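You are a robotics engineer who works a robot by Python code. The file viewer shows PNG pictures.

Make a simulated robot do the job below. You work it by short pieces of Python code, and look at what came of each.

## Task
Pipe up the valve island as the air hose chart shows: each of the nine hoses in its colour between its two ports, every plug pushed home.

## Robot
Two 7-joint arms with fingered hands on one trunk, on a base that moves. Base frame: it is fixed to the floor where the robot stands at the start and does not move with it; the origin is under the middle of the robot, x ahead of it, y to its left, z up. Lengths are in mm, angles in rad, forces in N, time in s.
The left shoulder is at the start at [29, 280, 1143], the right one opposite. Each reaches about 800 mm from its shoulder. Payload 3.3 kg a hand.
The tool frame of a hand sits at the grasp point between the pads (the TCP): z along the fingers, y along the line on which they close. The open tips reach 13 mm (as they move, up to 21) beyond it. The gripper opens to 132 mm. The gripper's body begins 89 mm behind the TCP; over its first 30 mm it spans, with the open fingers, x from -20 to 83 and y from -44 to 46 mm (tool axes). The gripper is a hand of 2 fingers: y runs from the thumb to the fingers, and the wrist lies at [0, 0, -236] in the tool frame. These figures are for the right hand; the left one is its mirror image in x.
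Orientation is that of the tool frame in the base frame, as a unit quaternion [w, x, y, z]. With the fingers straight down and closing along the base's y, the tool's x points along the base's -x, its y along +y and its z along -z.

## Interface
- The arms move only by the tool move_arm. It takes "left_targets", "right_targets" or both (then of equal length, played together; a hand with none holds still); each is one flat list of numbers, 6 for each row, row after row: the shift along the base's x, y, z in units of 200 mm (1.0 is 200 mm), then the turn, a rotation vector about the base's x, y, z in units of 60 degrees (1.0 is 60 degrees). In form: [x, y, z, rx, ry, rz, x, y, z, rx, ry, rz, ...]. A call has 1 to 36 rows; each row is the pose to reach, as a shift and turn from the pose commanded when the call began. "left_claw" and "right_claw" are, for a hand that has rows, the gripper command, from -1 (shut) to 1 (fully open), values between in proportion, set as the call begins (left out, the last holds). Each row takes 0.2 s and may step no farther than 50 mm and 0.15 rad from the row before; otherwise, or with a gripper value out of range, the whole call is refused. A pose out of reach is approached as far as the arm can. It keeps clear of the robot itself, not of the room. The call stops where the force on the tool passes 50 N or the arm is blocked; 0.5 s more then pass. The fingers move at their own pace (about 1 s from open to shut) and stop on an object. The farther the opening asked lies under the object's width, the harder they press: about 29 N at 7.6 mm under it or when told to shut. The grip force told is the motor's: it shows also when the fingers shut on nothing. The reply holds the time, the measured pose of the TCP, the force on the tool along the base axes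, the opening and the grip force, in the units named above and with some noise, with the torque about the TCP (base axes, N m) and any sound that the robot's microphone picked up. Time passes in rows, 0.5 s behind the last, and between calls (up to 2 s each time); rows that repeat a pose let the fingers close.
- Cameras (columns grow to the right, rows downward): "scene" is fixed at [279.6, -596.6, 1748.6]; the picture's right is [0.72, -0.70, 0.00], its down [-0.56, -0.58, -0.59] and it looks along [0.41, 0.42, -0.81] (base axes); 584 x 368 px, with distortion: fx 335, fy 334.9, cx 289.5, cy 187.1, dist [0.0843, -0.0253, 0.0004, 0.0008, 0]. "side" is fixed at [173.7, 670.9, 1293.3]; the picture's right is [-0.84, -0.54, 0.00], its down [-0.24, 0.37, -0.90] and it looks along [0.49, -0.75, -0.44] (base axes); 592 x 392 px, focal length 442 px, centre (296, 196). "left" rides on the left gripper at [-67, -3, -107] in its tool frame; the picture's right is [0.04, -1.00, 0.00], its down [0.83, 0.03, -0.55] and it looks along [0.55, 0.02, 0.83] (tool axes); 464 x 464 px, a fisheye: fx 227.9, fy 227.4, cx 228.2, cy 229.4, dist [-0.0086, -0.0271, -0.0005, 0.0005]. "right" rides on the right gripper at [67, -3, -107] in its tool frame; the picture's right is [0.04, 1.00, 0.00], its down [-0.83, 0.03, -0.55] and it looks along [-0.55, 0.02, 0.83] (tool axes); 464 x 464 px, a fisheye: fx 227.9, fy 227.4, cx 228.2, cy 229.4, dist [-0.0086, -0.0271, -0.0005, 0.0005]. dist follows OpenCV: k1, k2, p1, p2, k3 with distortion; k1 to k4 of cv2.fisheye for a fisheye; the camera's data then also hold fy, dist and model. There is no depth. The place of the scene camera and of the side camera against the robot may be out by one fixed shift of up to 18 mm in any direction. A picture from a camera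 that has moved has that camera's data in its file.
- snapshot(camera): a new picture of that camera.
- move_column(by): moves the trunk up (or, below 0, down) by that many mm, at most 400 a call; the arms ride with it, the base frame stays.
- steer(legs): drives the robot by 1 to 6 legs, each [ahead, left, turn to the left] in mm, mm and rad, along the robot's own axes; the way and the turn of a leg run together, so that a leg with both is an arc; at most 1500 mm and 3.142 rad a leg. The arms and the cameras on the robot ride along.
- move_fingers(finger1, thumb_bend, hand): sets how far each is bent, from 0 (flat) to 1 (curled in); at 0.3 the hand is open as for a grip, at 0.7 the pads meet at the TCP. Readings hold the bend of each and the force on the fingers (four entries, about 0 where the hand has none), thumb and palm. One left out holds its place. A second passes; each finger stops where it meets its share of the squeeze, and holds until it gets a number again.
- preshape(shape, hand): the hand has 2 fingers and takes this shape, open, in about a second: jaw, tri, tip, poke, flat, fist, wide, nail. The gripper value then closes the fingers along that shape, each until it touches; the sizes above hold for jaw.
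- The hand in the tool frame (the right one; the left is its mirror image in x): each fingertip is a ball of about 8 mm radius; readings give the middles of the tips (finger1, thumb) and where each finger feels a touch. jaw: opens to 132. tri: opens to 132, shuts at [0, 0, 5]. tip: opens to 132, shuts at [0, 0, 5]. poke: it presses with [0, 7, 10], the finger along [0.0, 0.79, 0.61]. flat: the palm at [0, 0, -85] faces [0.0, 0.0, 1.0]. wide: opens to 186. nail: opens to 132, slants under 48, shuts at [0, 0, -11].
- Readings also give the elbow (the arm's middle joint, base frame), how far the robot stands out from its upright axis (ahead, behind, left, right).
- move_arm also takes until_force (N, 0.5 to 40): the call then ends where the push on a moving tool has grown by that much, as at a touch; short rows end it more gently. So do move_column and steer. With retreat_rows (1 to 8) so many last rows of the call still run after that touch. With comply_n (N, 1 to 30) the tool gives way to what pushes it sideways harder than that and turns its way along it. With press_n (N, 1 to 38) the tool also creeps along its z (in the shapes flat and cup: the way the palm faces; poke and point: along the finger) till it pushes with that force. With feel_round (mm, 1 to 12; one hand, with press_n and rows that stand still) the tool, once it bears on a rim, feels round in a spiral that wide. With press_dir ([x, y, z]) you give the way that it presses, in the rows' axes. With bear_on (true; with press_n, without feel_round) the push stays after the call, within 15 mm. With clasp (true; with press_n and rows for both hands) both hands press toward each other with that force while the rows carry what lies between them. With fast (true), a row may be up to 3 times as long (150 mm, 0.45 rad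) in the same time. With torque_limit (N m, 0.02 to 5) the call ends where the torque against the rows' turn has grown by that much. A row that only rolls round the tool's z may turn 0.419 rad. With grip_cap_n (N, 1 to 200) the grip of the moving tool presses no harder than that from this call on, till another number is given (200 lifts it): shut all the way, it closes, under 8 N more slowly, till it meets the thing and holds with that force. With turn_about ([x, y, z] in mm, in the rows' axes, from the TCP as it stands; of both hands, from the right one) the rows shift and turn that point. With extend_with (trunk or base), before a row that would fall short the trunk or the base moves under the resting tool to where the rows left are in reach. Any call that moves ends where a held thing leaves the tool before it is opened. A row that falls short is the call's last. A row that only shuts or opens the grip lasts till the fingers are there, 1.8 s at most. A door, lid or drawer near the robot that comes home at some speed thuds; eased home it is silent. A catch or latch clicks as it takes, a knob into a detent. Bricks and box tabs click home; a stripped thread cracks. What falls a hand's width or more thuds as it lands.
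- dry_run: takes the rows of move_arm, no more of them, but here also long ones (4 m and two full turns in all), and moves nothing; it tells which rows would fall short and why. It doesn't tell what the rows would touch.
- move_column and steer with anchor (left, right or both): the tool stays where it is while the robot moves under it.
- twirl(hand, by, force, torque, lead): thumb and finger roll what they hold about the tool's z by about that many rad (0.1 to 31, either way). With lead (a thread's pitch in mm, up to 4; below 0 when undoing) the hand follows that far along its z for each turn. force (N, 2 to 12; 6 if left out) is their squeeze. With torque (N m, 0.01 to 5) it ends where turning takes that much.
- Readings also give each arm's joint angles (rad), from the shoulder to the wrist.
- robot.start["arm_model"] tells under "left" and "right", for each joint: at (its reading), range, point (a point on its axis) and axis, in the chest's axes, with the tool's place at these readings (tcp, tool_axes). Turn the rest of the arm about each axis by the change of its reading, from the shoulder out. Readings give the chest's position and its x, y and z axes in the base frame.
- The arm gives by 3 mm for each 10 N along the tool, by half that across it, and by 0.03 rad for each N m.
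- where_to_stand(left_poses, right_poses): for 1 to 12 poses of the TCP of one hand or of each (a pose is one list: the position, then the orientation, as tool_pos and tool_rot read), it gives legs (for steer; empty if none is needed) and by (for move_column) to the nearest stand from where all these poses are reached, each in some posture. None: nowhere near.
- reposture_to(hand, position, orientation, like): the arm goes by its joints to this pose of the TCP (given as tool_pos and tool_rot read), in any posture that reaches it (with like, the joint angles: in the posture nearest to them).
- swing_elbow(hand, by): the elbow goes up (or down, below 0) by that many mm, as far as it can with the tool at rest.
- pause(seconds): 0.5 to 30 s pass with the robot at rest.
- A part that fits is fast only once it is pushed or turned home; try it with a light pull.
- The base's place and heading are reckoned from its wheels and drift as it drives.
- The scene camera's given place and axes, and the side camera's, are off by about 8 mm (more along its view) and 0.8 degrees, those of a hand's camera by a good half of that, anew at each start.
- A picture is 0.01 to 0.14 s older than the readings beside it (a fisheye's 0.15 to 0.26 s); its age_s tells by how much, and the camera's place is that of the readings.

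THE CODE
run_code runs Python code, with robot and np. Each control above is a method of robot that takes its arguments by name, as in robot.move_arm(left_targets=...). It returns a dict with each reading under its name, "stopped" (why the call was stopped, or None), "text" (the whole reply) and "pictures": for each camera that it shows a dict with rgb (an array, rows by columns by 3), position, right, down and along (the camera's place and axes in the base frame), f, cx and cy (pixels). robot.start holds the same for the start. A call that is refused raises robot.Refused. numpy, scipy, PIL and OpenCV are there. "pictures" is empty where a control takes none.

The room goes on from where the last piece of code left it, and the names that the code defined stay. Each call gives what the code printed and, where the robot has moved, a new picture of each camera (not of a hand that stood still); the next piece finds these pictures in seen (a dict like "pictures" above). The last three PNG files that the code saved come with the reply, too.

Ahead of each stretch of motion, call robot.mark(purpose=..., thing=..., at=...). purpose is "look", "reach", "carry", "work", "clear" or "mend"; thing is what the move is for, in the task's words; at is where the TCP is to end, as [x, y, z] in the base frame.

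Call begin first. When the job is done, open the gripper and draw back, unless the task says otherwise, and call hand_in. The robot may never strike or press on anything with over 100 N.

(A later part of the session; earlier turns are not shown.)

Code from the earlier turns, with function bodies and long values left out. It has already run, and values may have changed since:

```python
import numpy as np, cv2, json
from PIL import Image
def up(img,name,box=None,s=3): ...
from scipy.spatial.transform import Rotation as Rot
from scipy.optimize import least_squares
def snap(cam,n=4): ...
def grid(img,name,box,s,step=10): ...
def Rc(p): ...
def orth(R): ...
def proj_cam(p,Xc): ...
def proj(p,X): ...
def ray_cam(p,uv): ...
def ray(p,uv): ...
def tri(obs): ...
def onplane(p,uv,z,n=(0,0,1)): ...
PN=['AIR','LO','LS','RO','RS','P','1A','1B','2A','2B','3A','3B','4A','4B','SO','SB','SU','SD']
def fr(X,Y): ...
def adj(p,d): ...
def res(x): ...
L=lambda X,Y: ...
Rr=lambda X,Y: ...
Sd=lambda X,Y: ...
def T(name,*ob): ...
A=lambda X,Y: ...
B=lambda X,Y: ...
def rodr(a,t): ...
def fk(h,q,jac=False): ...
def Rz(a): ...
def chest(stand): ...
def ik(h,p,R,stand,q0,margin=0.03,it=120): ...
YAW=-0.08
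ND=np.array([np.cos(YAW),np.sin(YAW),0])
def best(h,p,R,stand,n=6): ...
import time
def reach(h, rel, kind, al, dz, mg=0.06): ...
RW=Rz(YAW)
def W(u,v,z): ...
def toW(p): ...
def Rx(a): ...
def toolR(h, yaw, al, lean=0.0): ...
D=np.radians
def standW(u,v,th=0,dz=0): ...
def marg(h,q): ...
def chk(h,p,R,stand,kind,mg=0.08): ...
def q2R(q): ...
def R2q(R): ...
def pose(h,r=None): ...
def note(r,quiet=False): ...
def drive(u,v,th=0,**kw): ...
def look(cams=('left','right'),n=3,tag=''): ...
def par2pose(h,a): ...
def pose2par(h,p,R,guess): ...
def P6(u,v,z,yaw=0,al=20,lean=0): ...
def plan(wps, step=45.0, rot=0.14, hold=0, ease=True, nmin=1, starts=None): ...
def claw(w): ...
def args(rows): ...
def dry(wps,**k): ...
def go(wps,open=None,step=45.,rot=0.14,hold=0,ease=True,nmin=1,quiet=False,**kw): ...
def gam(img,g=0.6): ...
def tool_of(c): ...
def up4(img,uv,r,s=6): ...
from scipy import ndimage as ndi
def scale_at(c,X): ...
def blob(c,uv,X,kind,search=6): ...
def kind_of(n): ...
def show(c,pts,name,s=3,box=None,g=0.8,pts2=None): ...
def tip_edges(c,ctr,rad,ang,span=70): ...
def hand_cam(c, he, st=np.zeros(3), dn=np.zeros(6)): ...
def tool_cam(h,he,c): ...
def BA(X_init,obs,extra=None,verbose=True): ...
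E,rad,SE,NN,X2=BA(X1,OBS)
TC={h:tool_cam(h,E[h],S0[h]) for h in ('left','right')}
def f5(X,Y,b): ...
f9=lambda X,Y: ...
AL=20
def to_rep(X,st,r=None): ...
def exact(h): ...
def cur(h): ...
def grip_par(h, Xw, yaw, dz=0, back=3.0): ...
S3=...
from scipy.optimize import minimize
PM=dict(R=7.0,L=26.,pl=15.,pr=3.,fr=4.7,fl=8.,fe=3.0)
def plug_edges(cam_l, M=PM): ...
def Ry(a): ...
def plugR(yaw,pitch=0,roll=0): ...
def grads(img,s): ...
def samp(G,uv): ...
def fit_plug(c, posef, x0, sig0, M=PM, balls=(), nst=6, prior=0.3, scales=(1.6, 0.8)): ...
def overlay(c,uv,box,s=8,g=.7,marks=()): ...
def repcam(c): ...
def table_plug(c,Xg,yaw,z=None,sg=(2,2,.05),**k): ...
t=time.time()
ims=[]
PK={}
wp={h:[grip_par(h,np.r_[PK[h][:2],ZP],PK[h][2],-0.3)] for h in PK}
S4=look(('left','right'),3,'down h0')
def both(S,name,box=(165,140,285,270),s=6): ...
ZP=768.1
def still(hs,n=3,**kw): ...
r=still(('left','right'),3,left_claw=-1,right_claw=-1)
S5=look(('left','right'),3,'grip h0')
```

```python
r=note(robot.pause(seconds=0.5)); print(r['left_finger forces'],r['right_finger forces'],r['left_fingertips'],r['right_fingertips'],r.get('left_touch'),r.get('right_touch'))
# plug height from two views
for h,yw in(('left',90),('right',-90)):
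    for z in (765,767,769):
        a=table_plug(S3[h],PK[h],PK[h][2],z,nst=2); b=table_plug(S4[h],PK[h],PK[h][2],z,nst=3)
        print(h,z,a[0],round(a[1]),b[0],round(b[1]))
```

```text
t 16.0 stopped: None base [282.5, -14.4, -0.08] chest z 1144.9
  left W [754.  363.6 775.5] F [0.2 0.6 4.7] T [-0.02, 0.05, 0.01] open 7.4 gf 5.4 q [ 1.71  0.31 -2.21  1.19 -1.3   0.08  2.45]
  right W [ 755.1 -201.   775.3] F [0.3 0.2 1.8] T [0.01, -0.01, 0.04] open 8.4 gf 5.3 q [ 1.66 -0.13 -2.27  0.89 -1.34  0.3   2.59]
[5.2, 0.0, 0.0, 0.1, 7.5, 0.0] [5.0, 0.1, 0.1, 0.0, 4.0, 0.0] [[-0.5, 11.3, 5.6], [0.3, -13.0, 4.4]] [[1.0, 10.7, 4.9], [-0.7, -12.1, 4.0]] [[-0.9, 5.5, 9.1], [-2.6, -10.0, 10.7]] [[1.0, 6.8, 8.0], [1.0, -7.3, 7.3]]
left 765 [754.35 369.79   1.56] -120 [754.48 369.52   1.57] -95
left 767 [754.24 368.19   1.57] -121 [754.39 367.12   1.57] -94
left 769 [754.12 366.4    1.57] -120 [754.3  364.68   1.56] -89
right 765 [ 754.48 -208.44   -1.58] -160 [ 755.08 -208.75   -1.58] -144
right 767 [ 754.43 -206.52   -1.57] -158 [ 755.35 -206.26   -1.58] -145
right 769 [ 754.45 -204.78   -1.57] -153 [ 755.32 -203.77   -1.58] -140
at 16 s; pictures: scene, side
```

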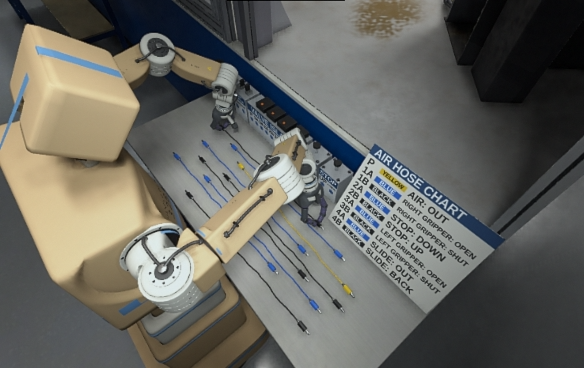

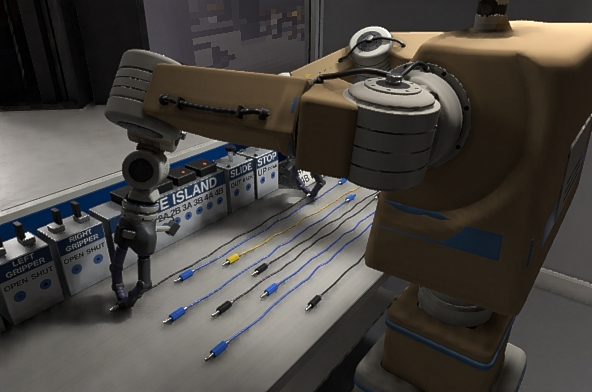

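```python
def rel(h,du=0,dv=0,dz=0,dyaw=0,dal=0,dlean=0): return cur(h)+np.array([du,dv,dz,D(dyaw),D(dal),D(dlean)])
def fing(r,hs=('left','right')):
    for h in hs: print(' ',h,'ff',r[h+'_finger forces'],'tips',r[h+'_fingertips'],'touch',r.get(h+'_touch'),'meanF',None if h+'_mean force' not in r else toW(r[h+'_mean force']).round(1))
wp={'left':[rel('left',dv=-1,dz=13)],'right':[rel('right',dv=1,dz=13)]}
robot.mark(purpose='carry',thing='black hose for 4B and SLIDE: BACK',at=W(*wp['left'][0][:3]).round().tolist())
r=go(wp,step=7); fing(r)
S6=look(('left','right'),3,'lift h0'); both(S6,'a.png')
```

```text
t 17.1 stopped: None base [282.5, -14.4, -0.08] chest z 1144.9
  left W [755.  361.7 786.4] F [ 0.1 -0.2 -0.8] T [0.01, -0.01, 0.04] open 6.5 gf 5.3 q [ 1.73  0.32 -2.2   1.2  -1.32  0.09  2.45]
  right W [ 755.  -201.   787.3] F [ 0.4 -0.2  0.6] T [-0.05, -0.03, -0.01] open 8.1 gf 4.9 q [ 1.7  -0.12 -2.25  0.92 -1.36  0.3   2.59]
  >> ["left joints allow a turn about the tool's z of: [5.585, -0.524]", "right joints allow a turn about the tool's z of: [0.524, -5.76]"]
  left ff [3.5, 0.0, 0.0, 0.0, 3.7, 0.1] tips [[-0.5, 11.3, 5.6], [0.2, -12.0, 5.0]] touch [[-0.9, 6.0, 7.9], [-1.1, -7.6, 8.5]] meanF None
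  right ff [3.6, 0.0, 0.0, 0.1, 3.5, 0.0] tips [[1.0, 10.7, 4.9], [-0.7, -12.1, 4.0]] touch [[0.6, 6.4, 8.1], [1.1, -6.7, 6.4]] meanF None
at 17 s; pictures: scene, right, left, side, a.png
```

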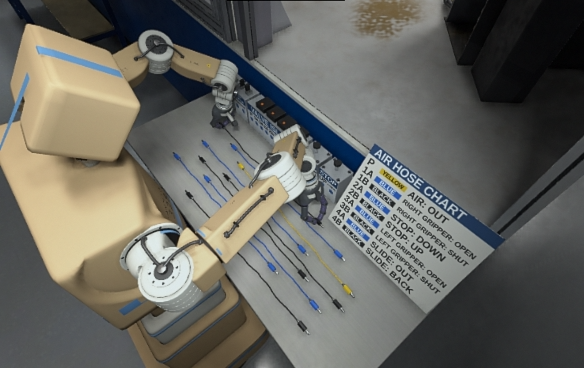

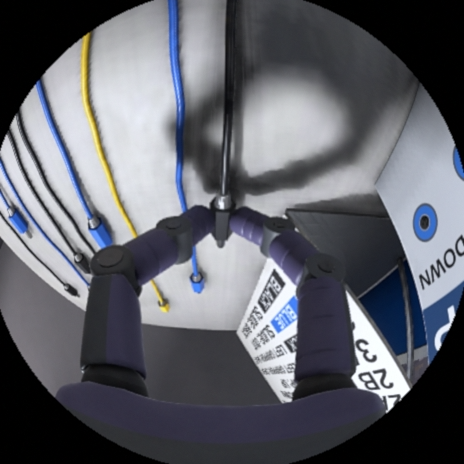

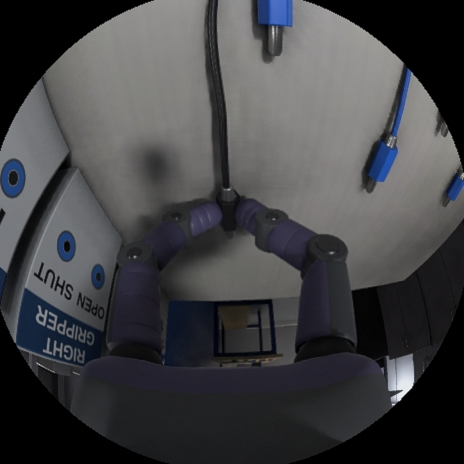

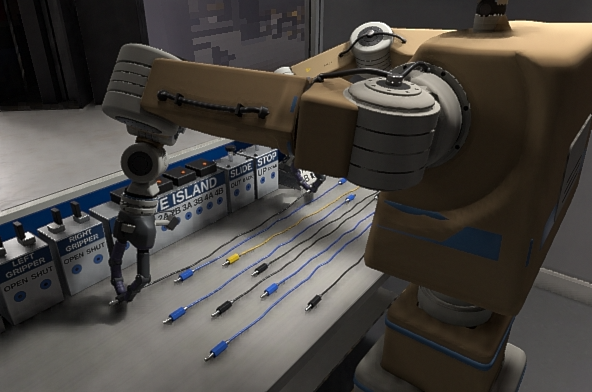

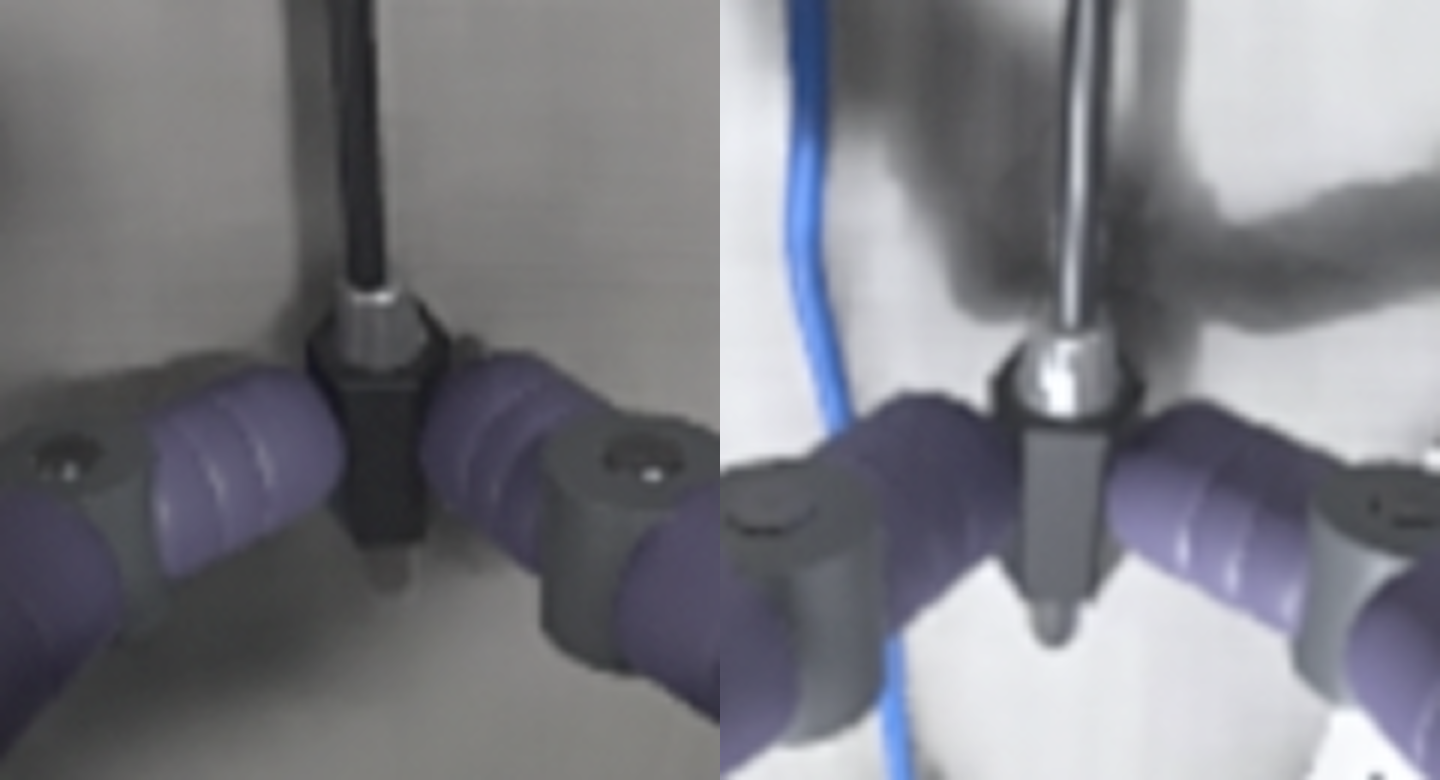

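```python
wp={'left':[P6(765,300,860,65),P6(785,150,950,15,20,10)],'right':[P6(765,-195,860,-65),P6(785,-130,950,-15,20,-10)]}
r=dry(wp)
if 'short' not in r['text']:
    robot.mark(purpose='carry',thing='black hose for 4B and SLIDE: BACK',at=W(785,150,950).round().tolist())
    r=go(wp,step=35); fing(r)
    S7=look(('left','right','side','scene'),3,'carry h0'); both(S7,'a.png')
    grid(gam(S7['side']['rgb'],.8),'b.png',(100,80,400,330),4,20)
```

```text
11 rows: every row is in reach
left fingertips at the last pose, as now bent (base frame): [[798.0, 76.0, 947.0], [794.0, 98.0, 943.0]]
right fingertips at the last pose, as now bent (base frame): [[776.0, -181.0, 948.0], [768.0, -202.0, 945.0]]
t 20.6 stopped: None base [282.5, -14.4, -0.08] chest z 1143.8
  left W [785.7 149.7 949.6] F [-0.6  0.6 -0.4] T [0.01, 0.03, -0.04] open 6.5 gf 4.7 q [ 2.15  0.26 -2.03  1.68 -1.07  0.12  1.72]
  right W [ 783.7 -129.4  950. ] F [-0.8 -0.5  0.6] T [-0.02, -0.01, -0.02] open 7.9 gf 5.1 q [ 2.18  0.24 -2.08  1.69 -1.03  0.13  1.75]
  >> ["left joints allow a turn about the tool's z of: [4.887, -1.396]", "right joints allow a turn about the tool's z of: [1.396, -4.887]"]
  left ff [3.6, 0.1, 0.0, 0.0, 3.7, 0.0] tips [[-0.5, 11.3, 5.6], [0.2, -12.0, 5.0]] touch [[-0.5, 5.2, 8.0], [-1.2, -7.3, 7.8]] meanF None
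  right ff [3.5, 0.0, 0.0, 0.0, 3.5, 0.1] tips [[1.0, 10.7, 4.9], [-0.7, -12.1, 4.0]] touch [[0.4, 5.9, 8.0], [0.2, -6.2, 8.0]] meanF None
at 21 s; pictures: scene, right, left, side, a.png, b.png
```

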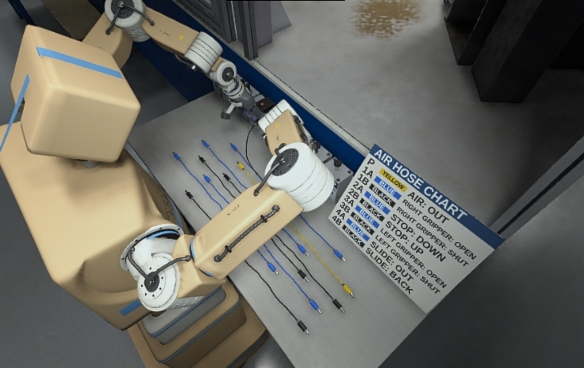

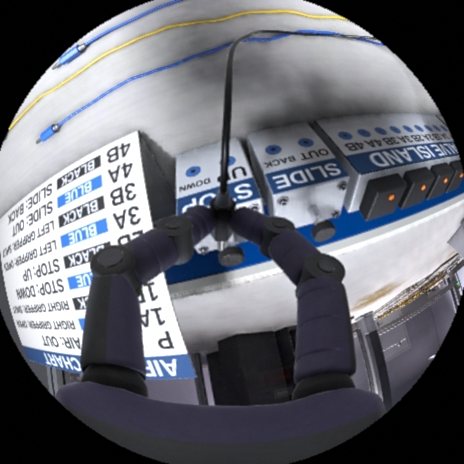

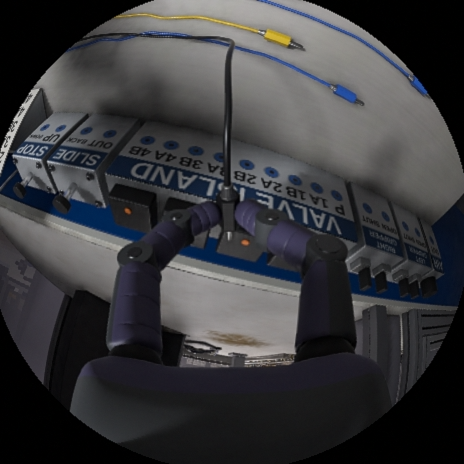

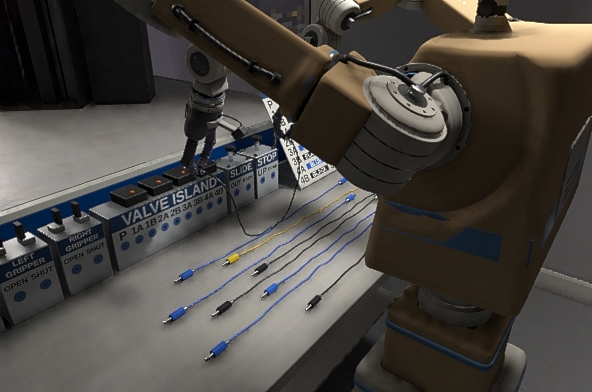

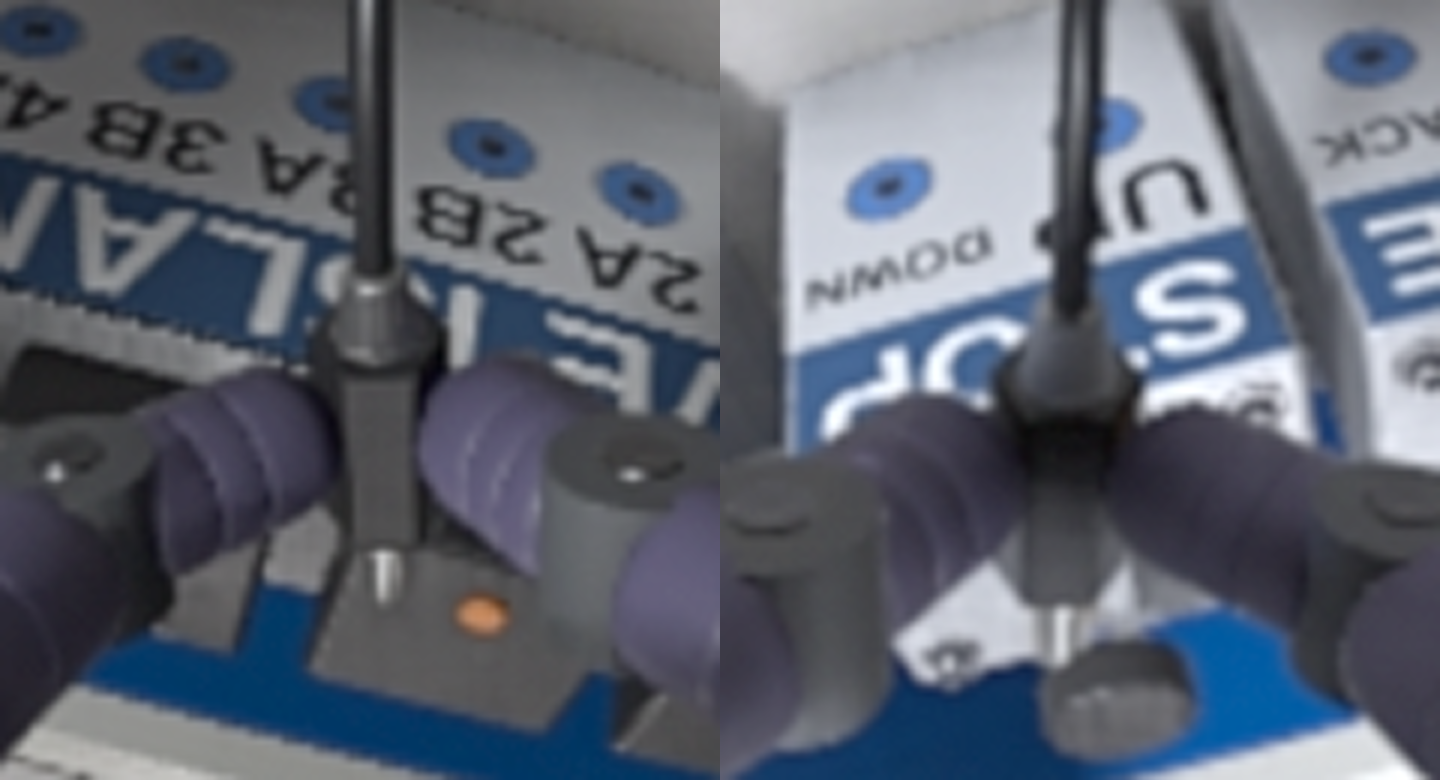

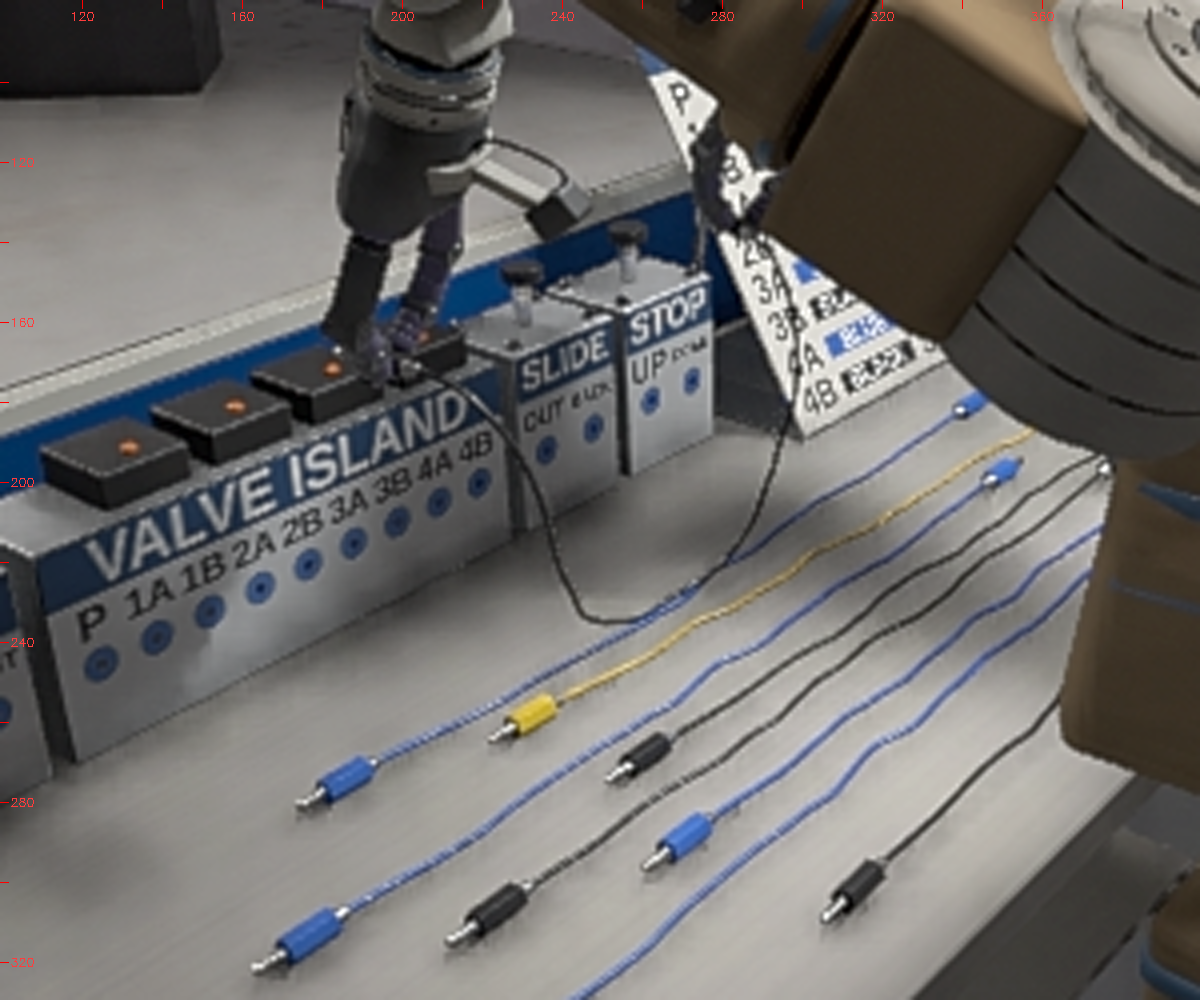

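```python
ZP=767.3
def G0(h): return toolR(h,0,D(AL)).T      # nominal plug frame -> tool frame
def hand_pf(h):
    # x: along, lateral(left), height of the axis at the pinch relative to the TCP (nominal plug frame), yaw, pitch, roll
    def pf(x):
        R=plugR(x[3],x[4],x[5]); piv=np.array([2.0,x[1],x[2]]); return G0(h)@(piv+R@np.array([x[0],0,0])),G0(h)@R
    return pf
HB={h:[np.array([0,11.3,5.]),np.array([0,-12.,4.5])] for h in('left','right')}
def inhand(c,x0,sg=(1.5,.8,.12,.04,.08,.08),nst=5,**k):
    h=c['cam']; q=dict(TC[h]); q['rgb']=c['rgb']
    x,f,uv,out=fit_plug(q,hand_pf(h),x0,sg,balls=HB[h],nst=nst,**k); m=proj(q,hand_pf(h)(x)[0])[0].astype(int)
    return x,f,overlay(c,uv,(m[0]-30,m[1]-35,m[0]+30,m[1]+45),8),out
def fmt(x): return np.r_[x[:3],np.degrees(x[3:])].round(1)
IH={}; rows_=[]
for h in('left','right'):
    ims=[]; x=np.array([3,0,ZP-tool_of(S5[h])[0][2],0,0,0])
    for S in (S5,S6,S7):
        x,f,im,out=inhand(S[h],x); print(h,S[h]['tag'],fmt(x),round(f,1),[(round(o[0]),fmt(o[1])[4]) for o in out]); ims.append(im)
    IH[h]=x; rows_.append(np.hstack(ims))
Image.fromarray(np.vstack(rows_)).save('a.png')
```

```text
left grip h0 [ 1.   0.4 -7.9  0.6  0.5  0.9] -61.9 [(-62, np.float64(0.5)), (-62, np.float64(0.5)), (-61, np.float64(0.5)), (-61, np.float64(0.6)), (-60, np.float64(0.6))]
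left lift h0 [ 0.7  0.4 -7.9 -0.5 -0.1 -0.8] -60.4 [(-60, np.float64(-0.1)), (-60, np.float64(-0.0)), (-60, np.float64(-0.1)), (-59, np.float64(-0.3)), (-58, np.float64(-0.1))]
left carry h0 [ 1.   0.3 -7.8 -2.8  2.2  0.9] -82.2 [(-82, np.float64(2.2)), (-79, np.float64(1.9)), (-79, np.float64(1.9)), (-79, np.float64(2.0)), (-78, np.float64(1.9))]
right grip h0 [ 1.   0.9 -7.7 -1.9  1.1  2.3] -87.5 [(-88, np.float64(1.1)), (-87, np.float64(1.6)), (-86, np.float64(1.2)), (-86, np.float64(-0.2)), (-84, np.float64(-0.3))]
right lift h0 [ 1.5  0.1 -7.7 -1.   0.3 -0.5] -108.0 [(-108, np.float64(0.3)), (-108, np.float64(0.3)), (-108, np.float64(0.2)), (-107, np.float64(0.3)), (-107, np.float64(0.2))]
right carry h0 [ 1.5  0.  -7.7  0.5  3.7  0.8] -93.7 [(-94, np.float64(3.7)), (-92, np.float64(3.9)), (-91, np.float64(4.7)), (-91, np.float64(4.7)), (-91, np.float64(4.8))]
at 21 s; pictures: a.png
```

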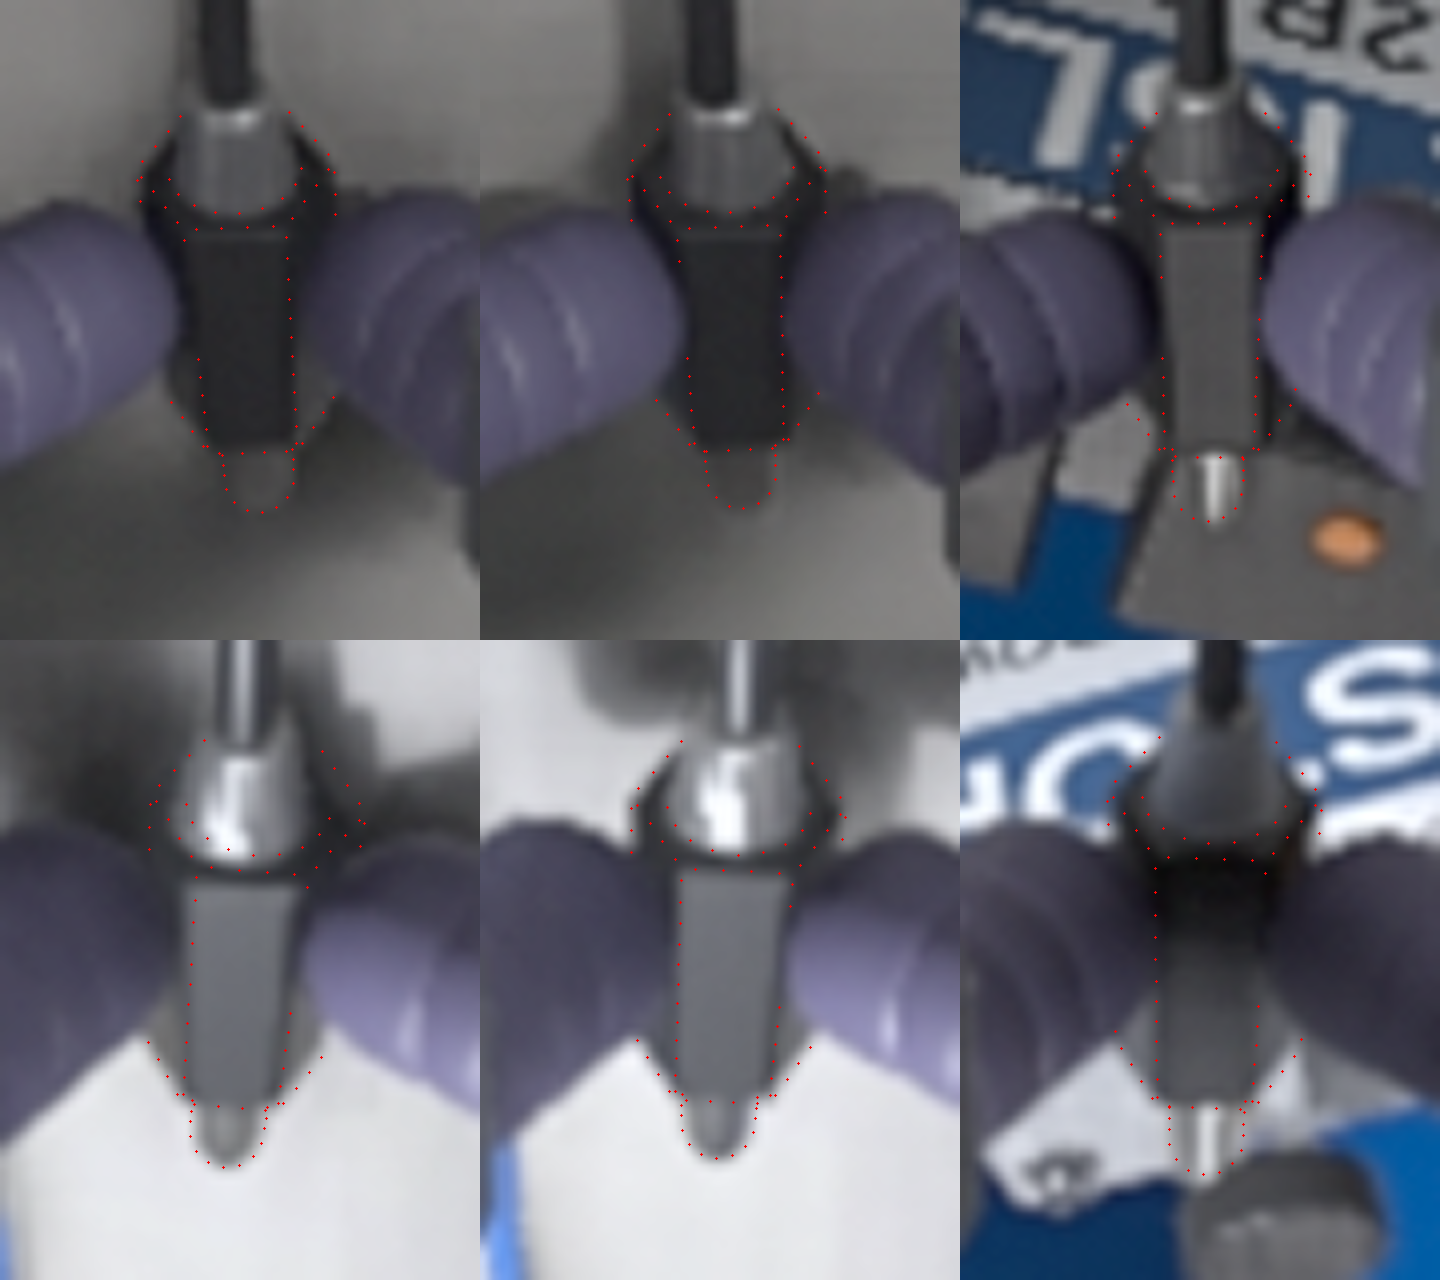

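```python
def tip_tool(h,x):
    p,R=hand_pf(h)(x); return p+R@np.array([PM['L']/2+PM['pl'],0,0]),R
def ins_par(h,port,x,d,lean,fy=0.,kp=1.0):
    # port: W point (reported frame); tip d mm before the face; fy: yaw of the face normal in W
    xx=np.array(x); xx[5]=0; t,_=tip_tool(h,x); xx[3:5]*=kp; _,Rp=tip_tool(h,xx)
    Rt=Rz(YAW+fy)@Rx(-D(lean))@Rp.T; n=Rz(YAW+fy)[:,0]
    return pose2par(h,W(*port)-d*n-Rt@t,Rt,np.array([0,0,0,0,D(AL),D(lean)]))
PORT={n:toW(to_rep(X2[n],SE[1])) for n in PN}
a=ins_par('left',PORT['4B'],IH['left'],10,20); b=ins_par('right',PORT['SB'],IH['right'],10,-20); print(fmt(a),fmt(b))
wp={'left':[a+[-18,22,55,0,0,0],a],'right':[b+[-18,-15,55,0,0,0],b]}
r=dry(wp,step=30)
if 'short' not in r['text']:
    robot.mark(purpose='carry',thing='black hose to 4B and SLIDE: BACK',at=W(*a[:3]).round().tolist())
    r=go(wp,step=30); fing(r)
    S8=look(('left','right','side'),4,'pre h0'); both(S8,'a.png',(145,150,305,290),5)
    grid(gam(S8['side']['rgb'],.8),'b.png',(140,110,380,310),5,20)
```

```text
[812.4  39.  817.    3.   16.8  19.9] [812.1 -66.3 816.8  -0.5  16.1 -20. ]
8 rows: every row is in reach
left fingertips at the last pose, as now bent (base frame): [[814.0, -38.0, 815.0], [815.0, -16.0, 807.0]]
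right fingertips at the last pose, as now bent (base frame): [[807.0, -119.0, 815.0], [805.0, -141.0, 808.0]]
t 23.6 stopped: None base [282.5, -14.4, -0.08] chest z 1144.3
  left W [811.5  39.4 816.8] F [-0.2  0.4 -0.7] T [-0.04, 0.02, -0.01] open 7.6 gf 5.2 q [ 1.75  0.07 -2.1   1.28 -0.7   0.07  1.41]
  right W [812.6 -67.4 817.1] F [ 0.   0.9 -0.1] T [-0.01, 0.01, 0.01] open 7.0 gf 4.1 q [ 1.78  0.19 -2.15  1.36 -0.64  0.11  1.32]
  >> ["left joints allow a turn about the tool's z of: [4.712, -2.967]", "right joints allow a turn about the tool's z of: [2.443, -4.538]"]
  left ff [3.6, 0.0, 0.0, 0.1, 3.7, 0.1] tips [[-0.5, 11.3, 5.6], [0.8, -11.8, 3.4]] touch [[-1.0, 5.8, 8.0], [-0.9, -6.9, 6.3]] meanF None
  right ff [3.6, 0.0, 0.0, 0.0, 3.7, 0.1] tips [[-0.3, 9.8, 5.7], [0.4, -11.6, 5.7]] touch [[0.8, 5.5, 7.6], [0.7, -5.9, 8.2]] meanF None
at 24 s; pictures: scene, right, left, side, a.png, b.png
```

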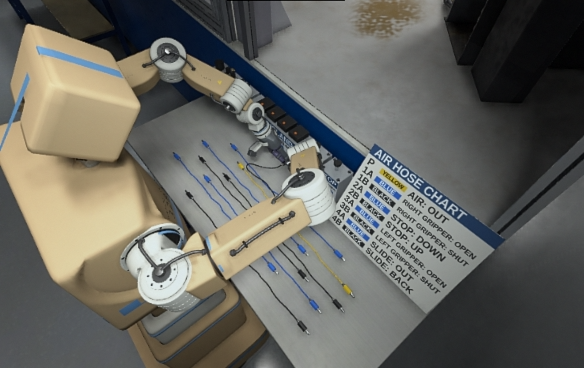

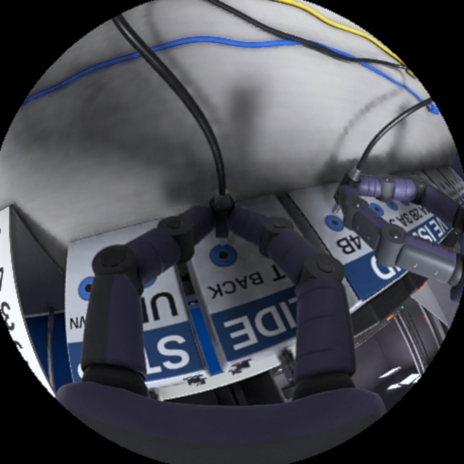

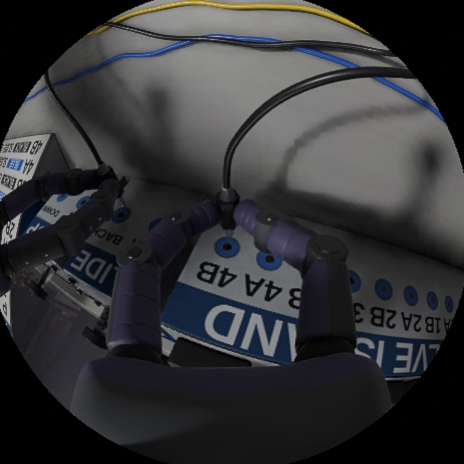

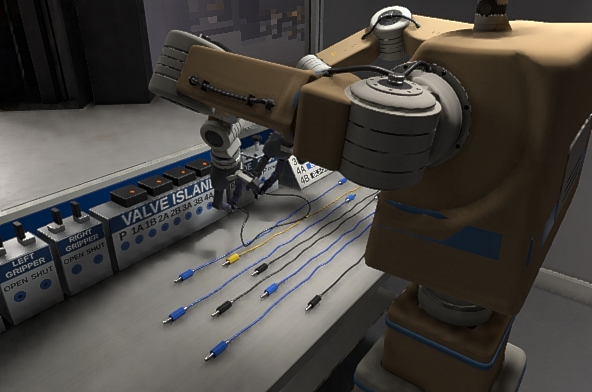

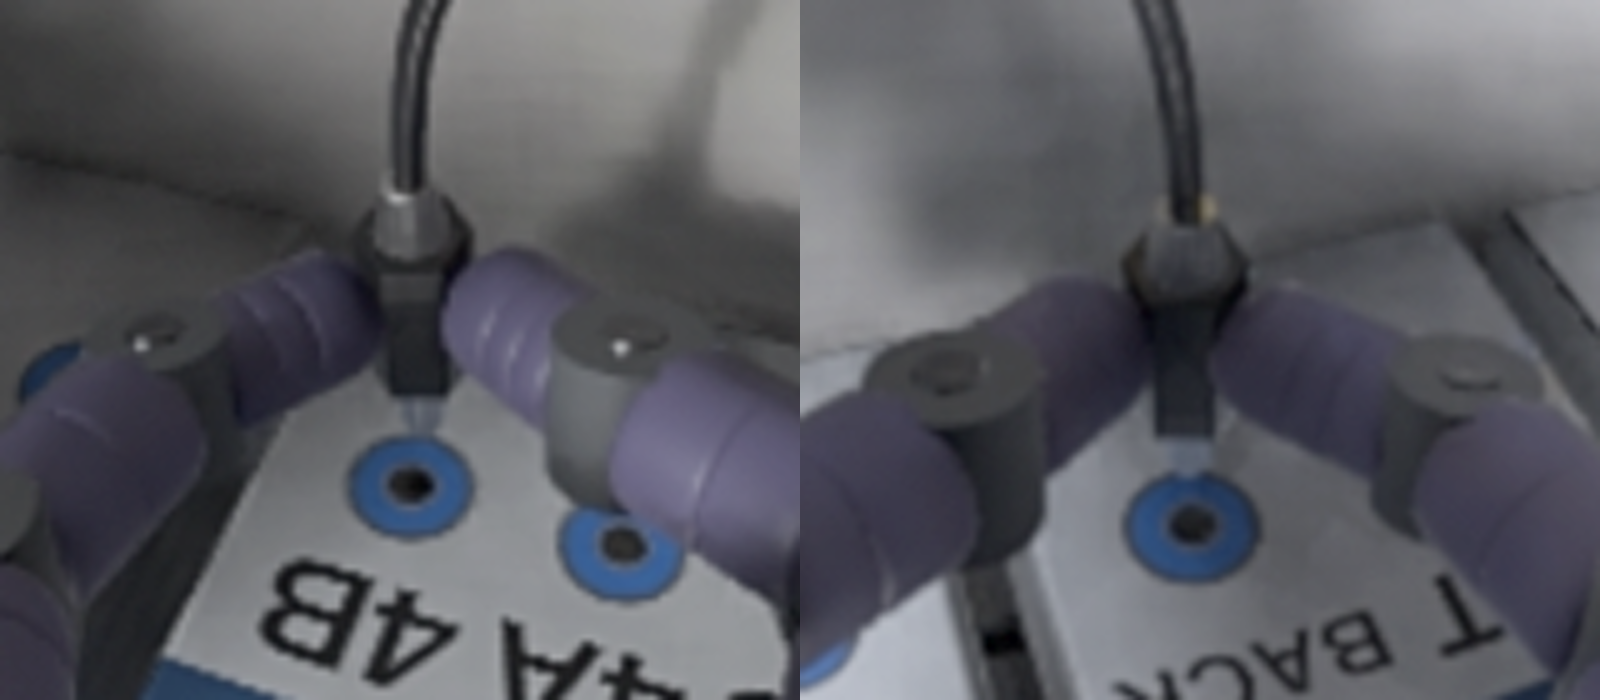

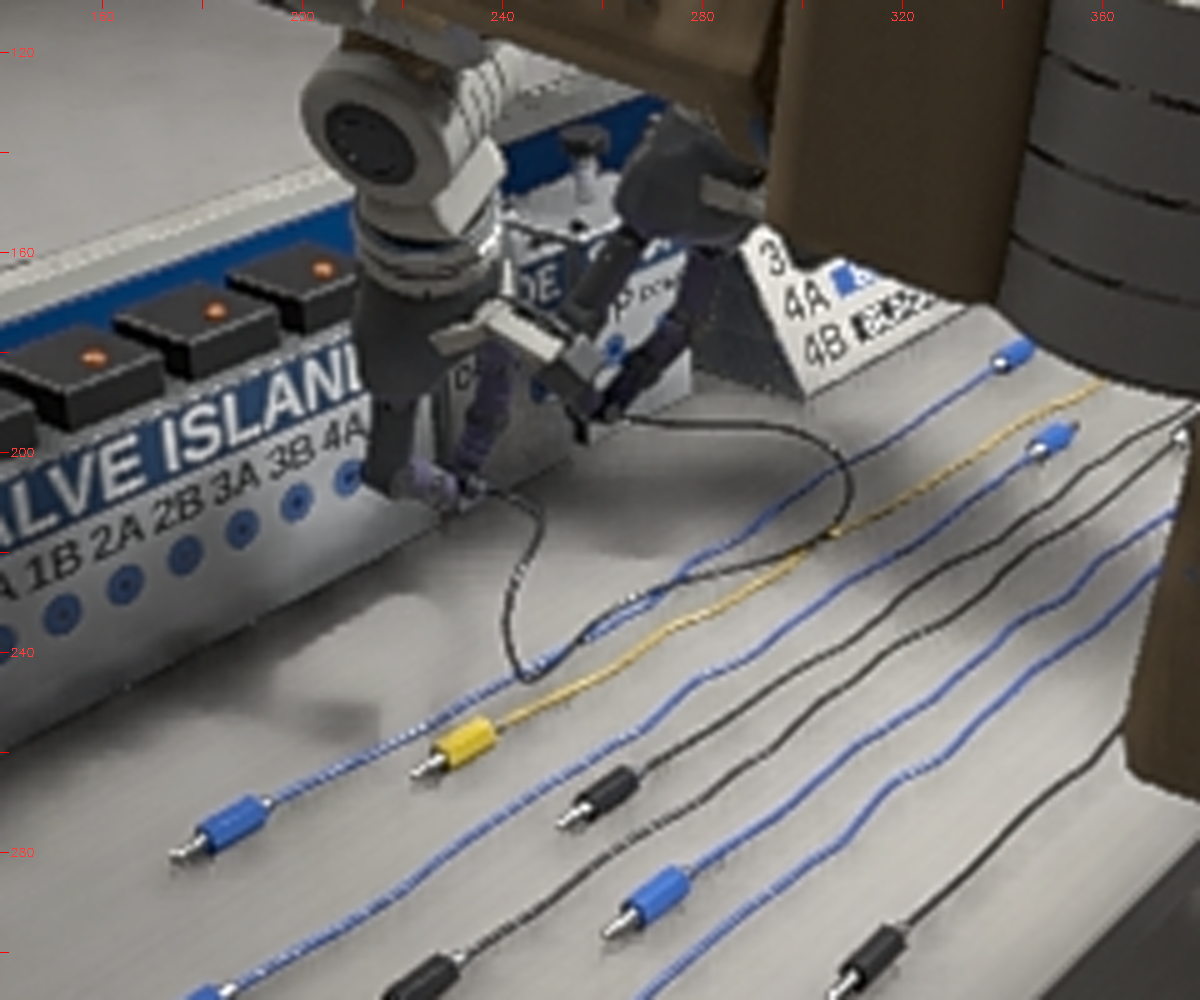

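```python
def ring_fit(c,q,Xr,search=5,r0=9.0):
    # outer edge of the blue ring; Xr predicted centre (reported frame); returns pixel centre, inlier share, radius scale
    img=c['rgb'].astype(np.float32); f=(img[...,2]-img[...,0])/(img[...,2]+img[...,0]+20)
    a=np.radians(np.arange(0,360,10)); ey,ez=RW[:,1],np.array([0,0,1.])
    ctr=proj(q,Xr)[0]; dirs=(proj(q,Xr+r0*(np.cos(a)[:,None]*ey+np.sin(a)[:,None]*ez))-ctr)
    S=lambda p:ndi.map_coordinates(f,[p[...,1],p[...,0]],order=1,mode='nearest')
    g=np.arange(-search,search+.1,.5); off=np.stack(np.meshgrid(g,g),-1).reshape(-1,2)
    sc=np.clip(S(ctr+off[:,None]+.72*dirs)-S(ctr+off[:,None]+1.25*dirs),-.1,.25).mean(1); o=off[sc.argmax()]
    if sc.max()<0.07: return None
    s=1.
    for it in range(2):
        t=np.arange(.65,1.36,.02); v=S(ctr+o+t[None,:,None]*dirs[:,None]*s); hi=v[:,:6].mean(1); lo=v[:,-6:].mean(1)
        ok=(hi-lo>0.6*np.percentile(hi-lo,80))&(hi>0.75*np.percentile(hi,80))&(lo<np.percentile(lo,30)+.06)
        if ok.sum()<14: return None
        te=.65+.02*np.clip((v-lo[:,None])/(hi-lo+1e-6)[:,None],0,1).sum(1)-.01
        n=dirs/np.linalg.norm(dirs,axis=1)[:,None]; Ln=np.linalg.norm(dirs,axis=1)
        so=least_squares(lambda x:np.r_[(n@x[:2]+Ln*x[2]-Ln*(te-1)*s)[ok],x[2]*2],np.zeros(3),loss='soft_l1',f_scale=.2)
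        o=o+so.x[:2]; s+=so.x[2]
    return ctr+o,ok.mean(),s,np.sqrt((so.fun**2).mean())
def ports_in(c,PORT,search=5,maxd=420,skip=()):
    q=repcam(c); o={}
    for n in PN:
        if n in skip: continue
        X=W(*PORT[n]); d=X-q['position']; L_=np.linalg.norm(d)
        if d@q['along']<0.55*L_ or L_>maxd or d@ND<0.45*L_: continue
        rf=ring_fit(c,q,X,search)
        if rf is not None and rf[1]>.5 and abs(rf[2]-1)<.12 and rf[3]<.35: o[n]=rf
    return o
def port_shift(c,PORT,o,sg=(1.,3.,1.)):
    q=repcam(c); ns=list(o); XX=np.array([PORT[n] for n in ns]); uv=np.array([o[n][0] for n in ns]); ctr=toW(tool_of(c)[0])
    sgm=np.array([.15+.4*(1-o[n][1]) for n in ns])
    def mv(x,XX): return (XX-ctr)@Rot.from_rotvec(x[3:]).as_matrix().T+ctr+x[:3]
    def f(x): return np.r_[((proj(q,mv(x,XX)@RW.T)-uv)/sgm[:,None]).ravel(),x[:3]/np.array(sg),x[3:]/np.array([.003,.003,.006])]
    s=least_squares(f,np.zeros(6),loss='soft_l1'); e=proj(q,mv(s.x,XX)@RW.T)-uv
    return s.x,{n:mv(s.x,PORT[n]) for n in PN},dict(zip(ns,e.round(1).tolist()))
def tipW(c,x):
    p,R=tool_of(c); t,Rp=tip_tool(c['cam'],x); return toW(p+R@t),toW(R@Rp[:,0])
PL={}; ims=[]
for h,n in(('left','4B'),('right','SB')):
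    c=S8[h]; o=ports_in(c,PORT); print(h,{k:(v[0].round(1).tolist(),round(v[1],2),round(v[2],2),round(v[3],2)) for k,v in o.items()})
    x,PL[h],e=port_shift(c,PORT,o); print(' shift',fmt(x),e)
    xi,f,im,out=inhand(c,IH[h]); print(' inhand',fmt(xi),round(f),[(round(k[0]),fmt(k[1])[3:5].tolist()) for k in out]); IH[h]=xi; ims.append(im)
    t,ax=tipW(c,xi); print(' tip',t,'axis',np.degrees(ax[1:]),'port-tip',PL[h][n]-t)
# cross view
for h,g in(('left','right'),('right','left')):
    c=S8[g]; q=repcam(c); p,R=tool_of(S8[h]); pc,Rp=hand_pf(h)(IH[h]); pc=p+R@pc; Rp=R@Rp
    P_,_,_=plug_edges((q['position']-pc)@Rp); uv=proj(q,pc+P_@Rp.T); m=uv.mean(0).astype(int)
    ims.append(overlay(c,uv,(m[0]-30,m[1]-40,m[0]+30,m[1]+40),8,.6))
Image.fromarray(np.hstack(ims)).save('a.png')
```

```text
left {'1B': ([432.0, 300.0], np.float64(0.86), np.float64(0.96), np.float64(0.13)), '2A': ([410.7, 295.2], np.float64(0.94), np.float64(0.96), np.float64(0.09)), '2B': ([383.5, 288.8], np.float64(1.0), np.float64(0.96), np.float64(0.07)), '3A': ([350.3, 280.5], np.float64(0.53), np.float64(0.94), np.float64(0.05)), '4A': ([269.0, 258.8], np.float64(0.67), np.float64(0.95), np.float64(0.1)), '4B': ([226.6, 246.6], np.float64(0.97), np.float64(0.95), np.float64(0.08)), 'SB': ([120.7, 214.3], np.float64(1.0), np.float64(0.95), np.float64(0.12)), 'SU': ([83.1, 201.9], np.float64(0.64), np.float64(0.96), np.float64(0.1)), 'SD': ([62.6, 195.5], np.float64(0.75), np.float64(0.94), np.float64(0.26))}
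 shift [-1.1  1.   0.6  0.2 -0.  -0. ] {'1B': [0.1, -0.0], '2A': [-0.0, 0.0], '2B': [-0.0, -0.0], '3A': [-0.2, -0.1], '4A': [0.1, -0.1], '4B': [0.1, 0.0], 'SB': [-0.1, 0.0], 'SU': [0.0, 0.2], 'SD': [0.1, -0.3]}
 inhand [ 0.1  0.4 -7.8 -0.2 -3.9  1.8] -78 [(-78, [-0.2, -3.9]), (-78, [-0.2, -3.7]), (-77, [-0.2, -3.7]), (-76, [-0.3, -3.7]), (-72, [-0.3, -4.0])]
 tip [841.04  38.19 805.98] axis [ 0.16 -6.58] port-tip [11.01 -0.59  4.06]
right {'3A': ([391.6, 204.4], np.float64(0.61), np.float64(0.91), np.float64(0.18)), '3B': ([376.3, 208.9], np.float64(0.61), np.float64(0.94), np.float64(0.11)), '4B': ([334.2, 222.4], np.float64(1.0), np.float64(0.96), np.float64(0.11)), 'SB': ([222.9, 254.7], np.float64(0.92), np.float64(0.95), np.float64(0.06)), 'SD': ([88.3, 287.8], np.float64(0.61), np.float64(0.95), np.float64(0.06))}
 shift [-1.   1.   0.7  0.  -0.   0. ] {'3A': [-0.3, -0.5], '3B': [0.0, 0.1], '4B': [0.0, 0.1], 'SB': [-0.0, -0.0], 'SD': [0.1, -0.1]}
 inhand [ 0.1  0.  -7.7  3.4 -2.7  5.2] -63 [(-63, [3.4, -2.7]), (-62, [3.2, -2.7]), (-60, [-1.9, 8.7]), (-60, [-1.7, 8.7]), (-60, [-1.9, 8.6])]
 tip [842.52 -61.24 806.91] axis [ 5.1  -4.92] port-tip [ 9.6  -1.32  3.22]
at 24 s; pictures: a.png
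```

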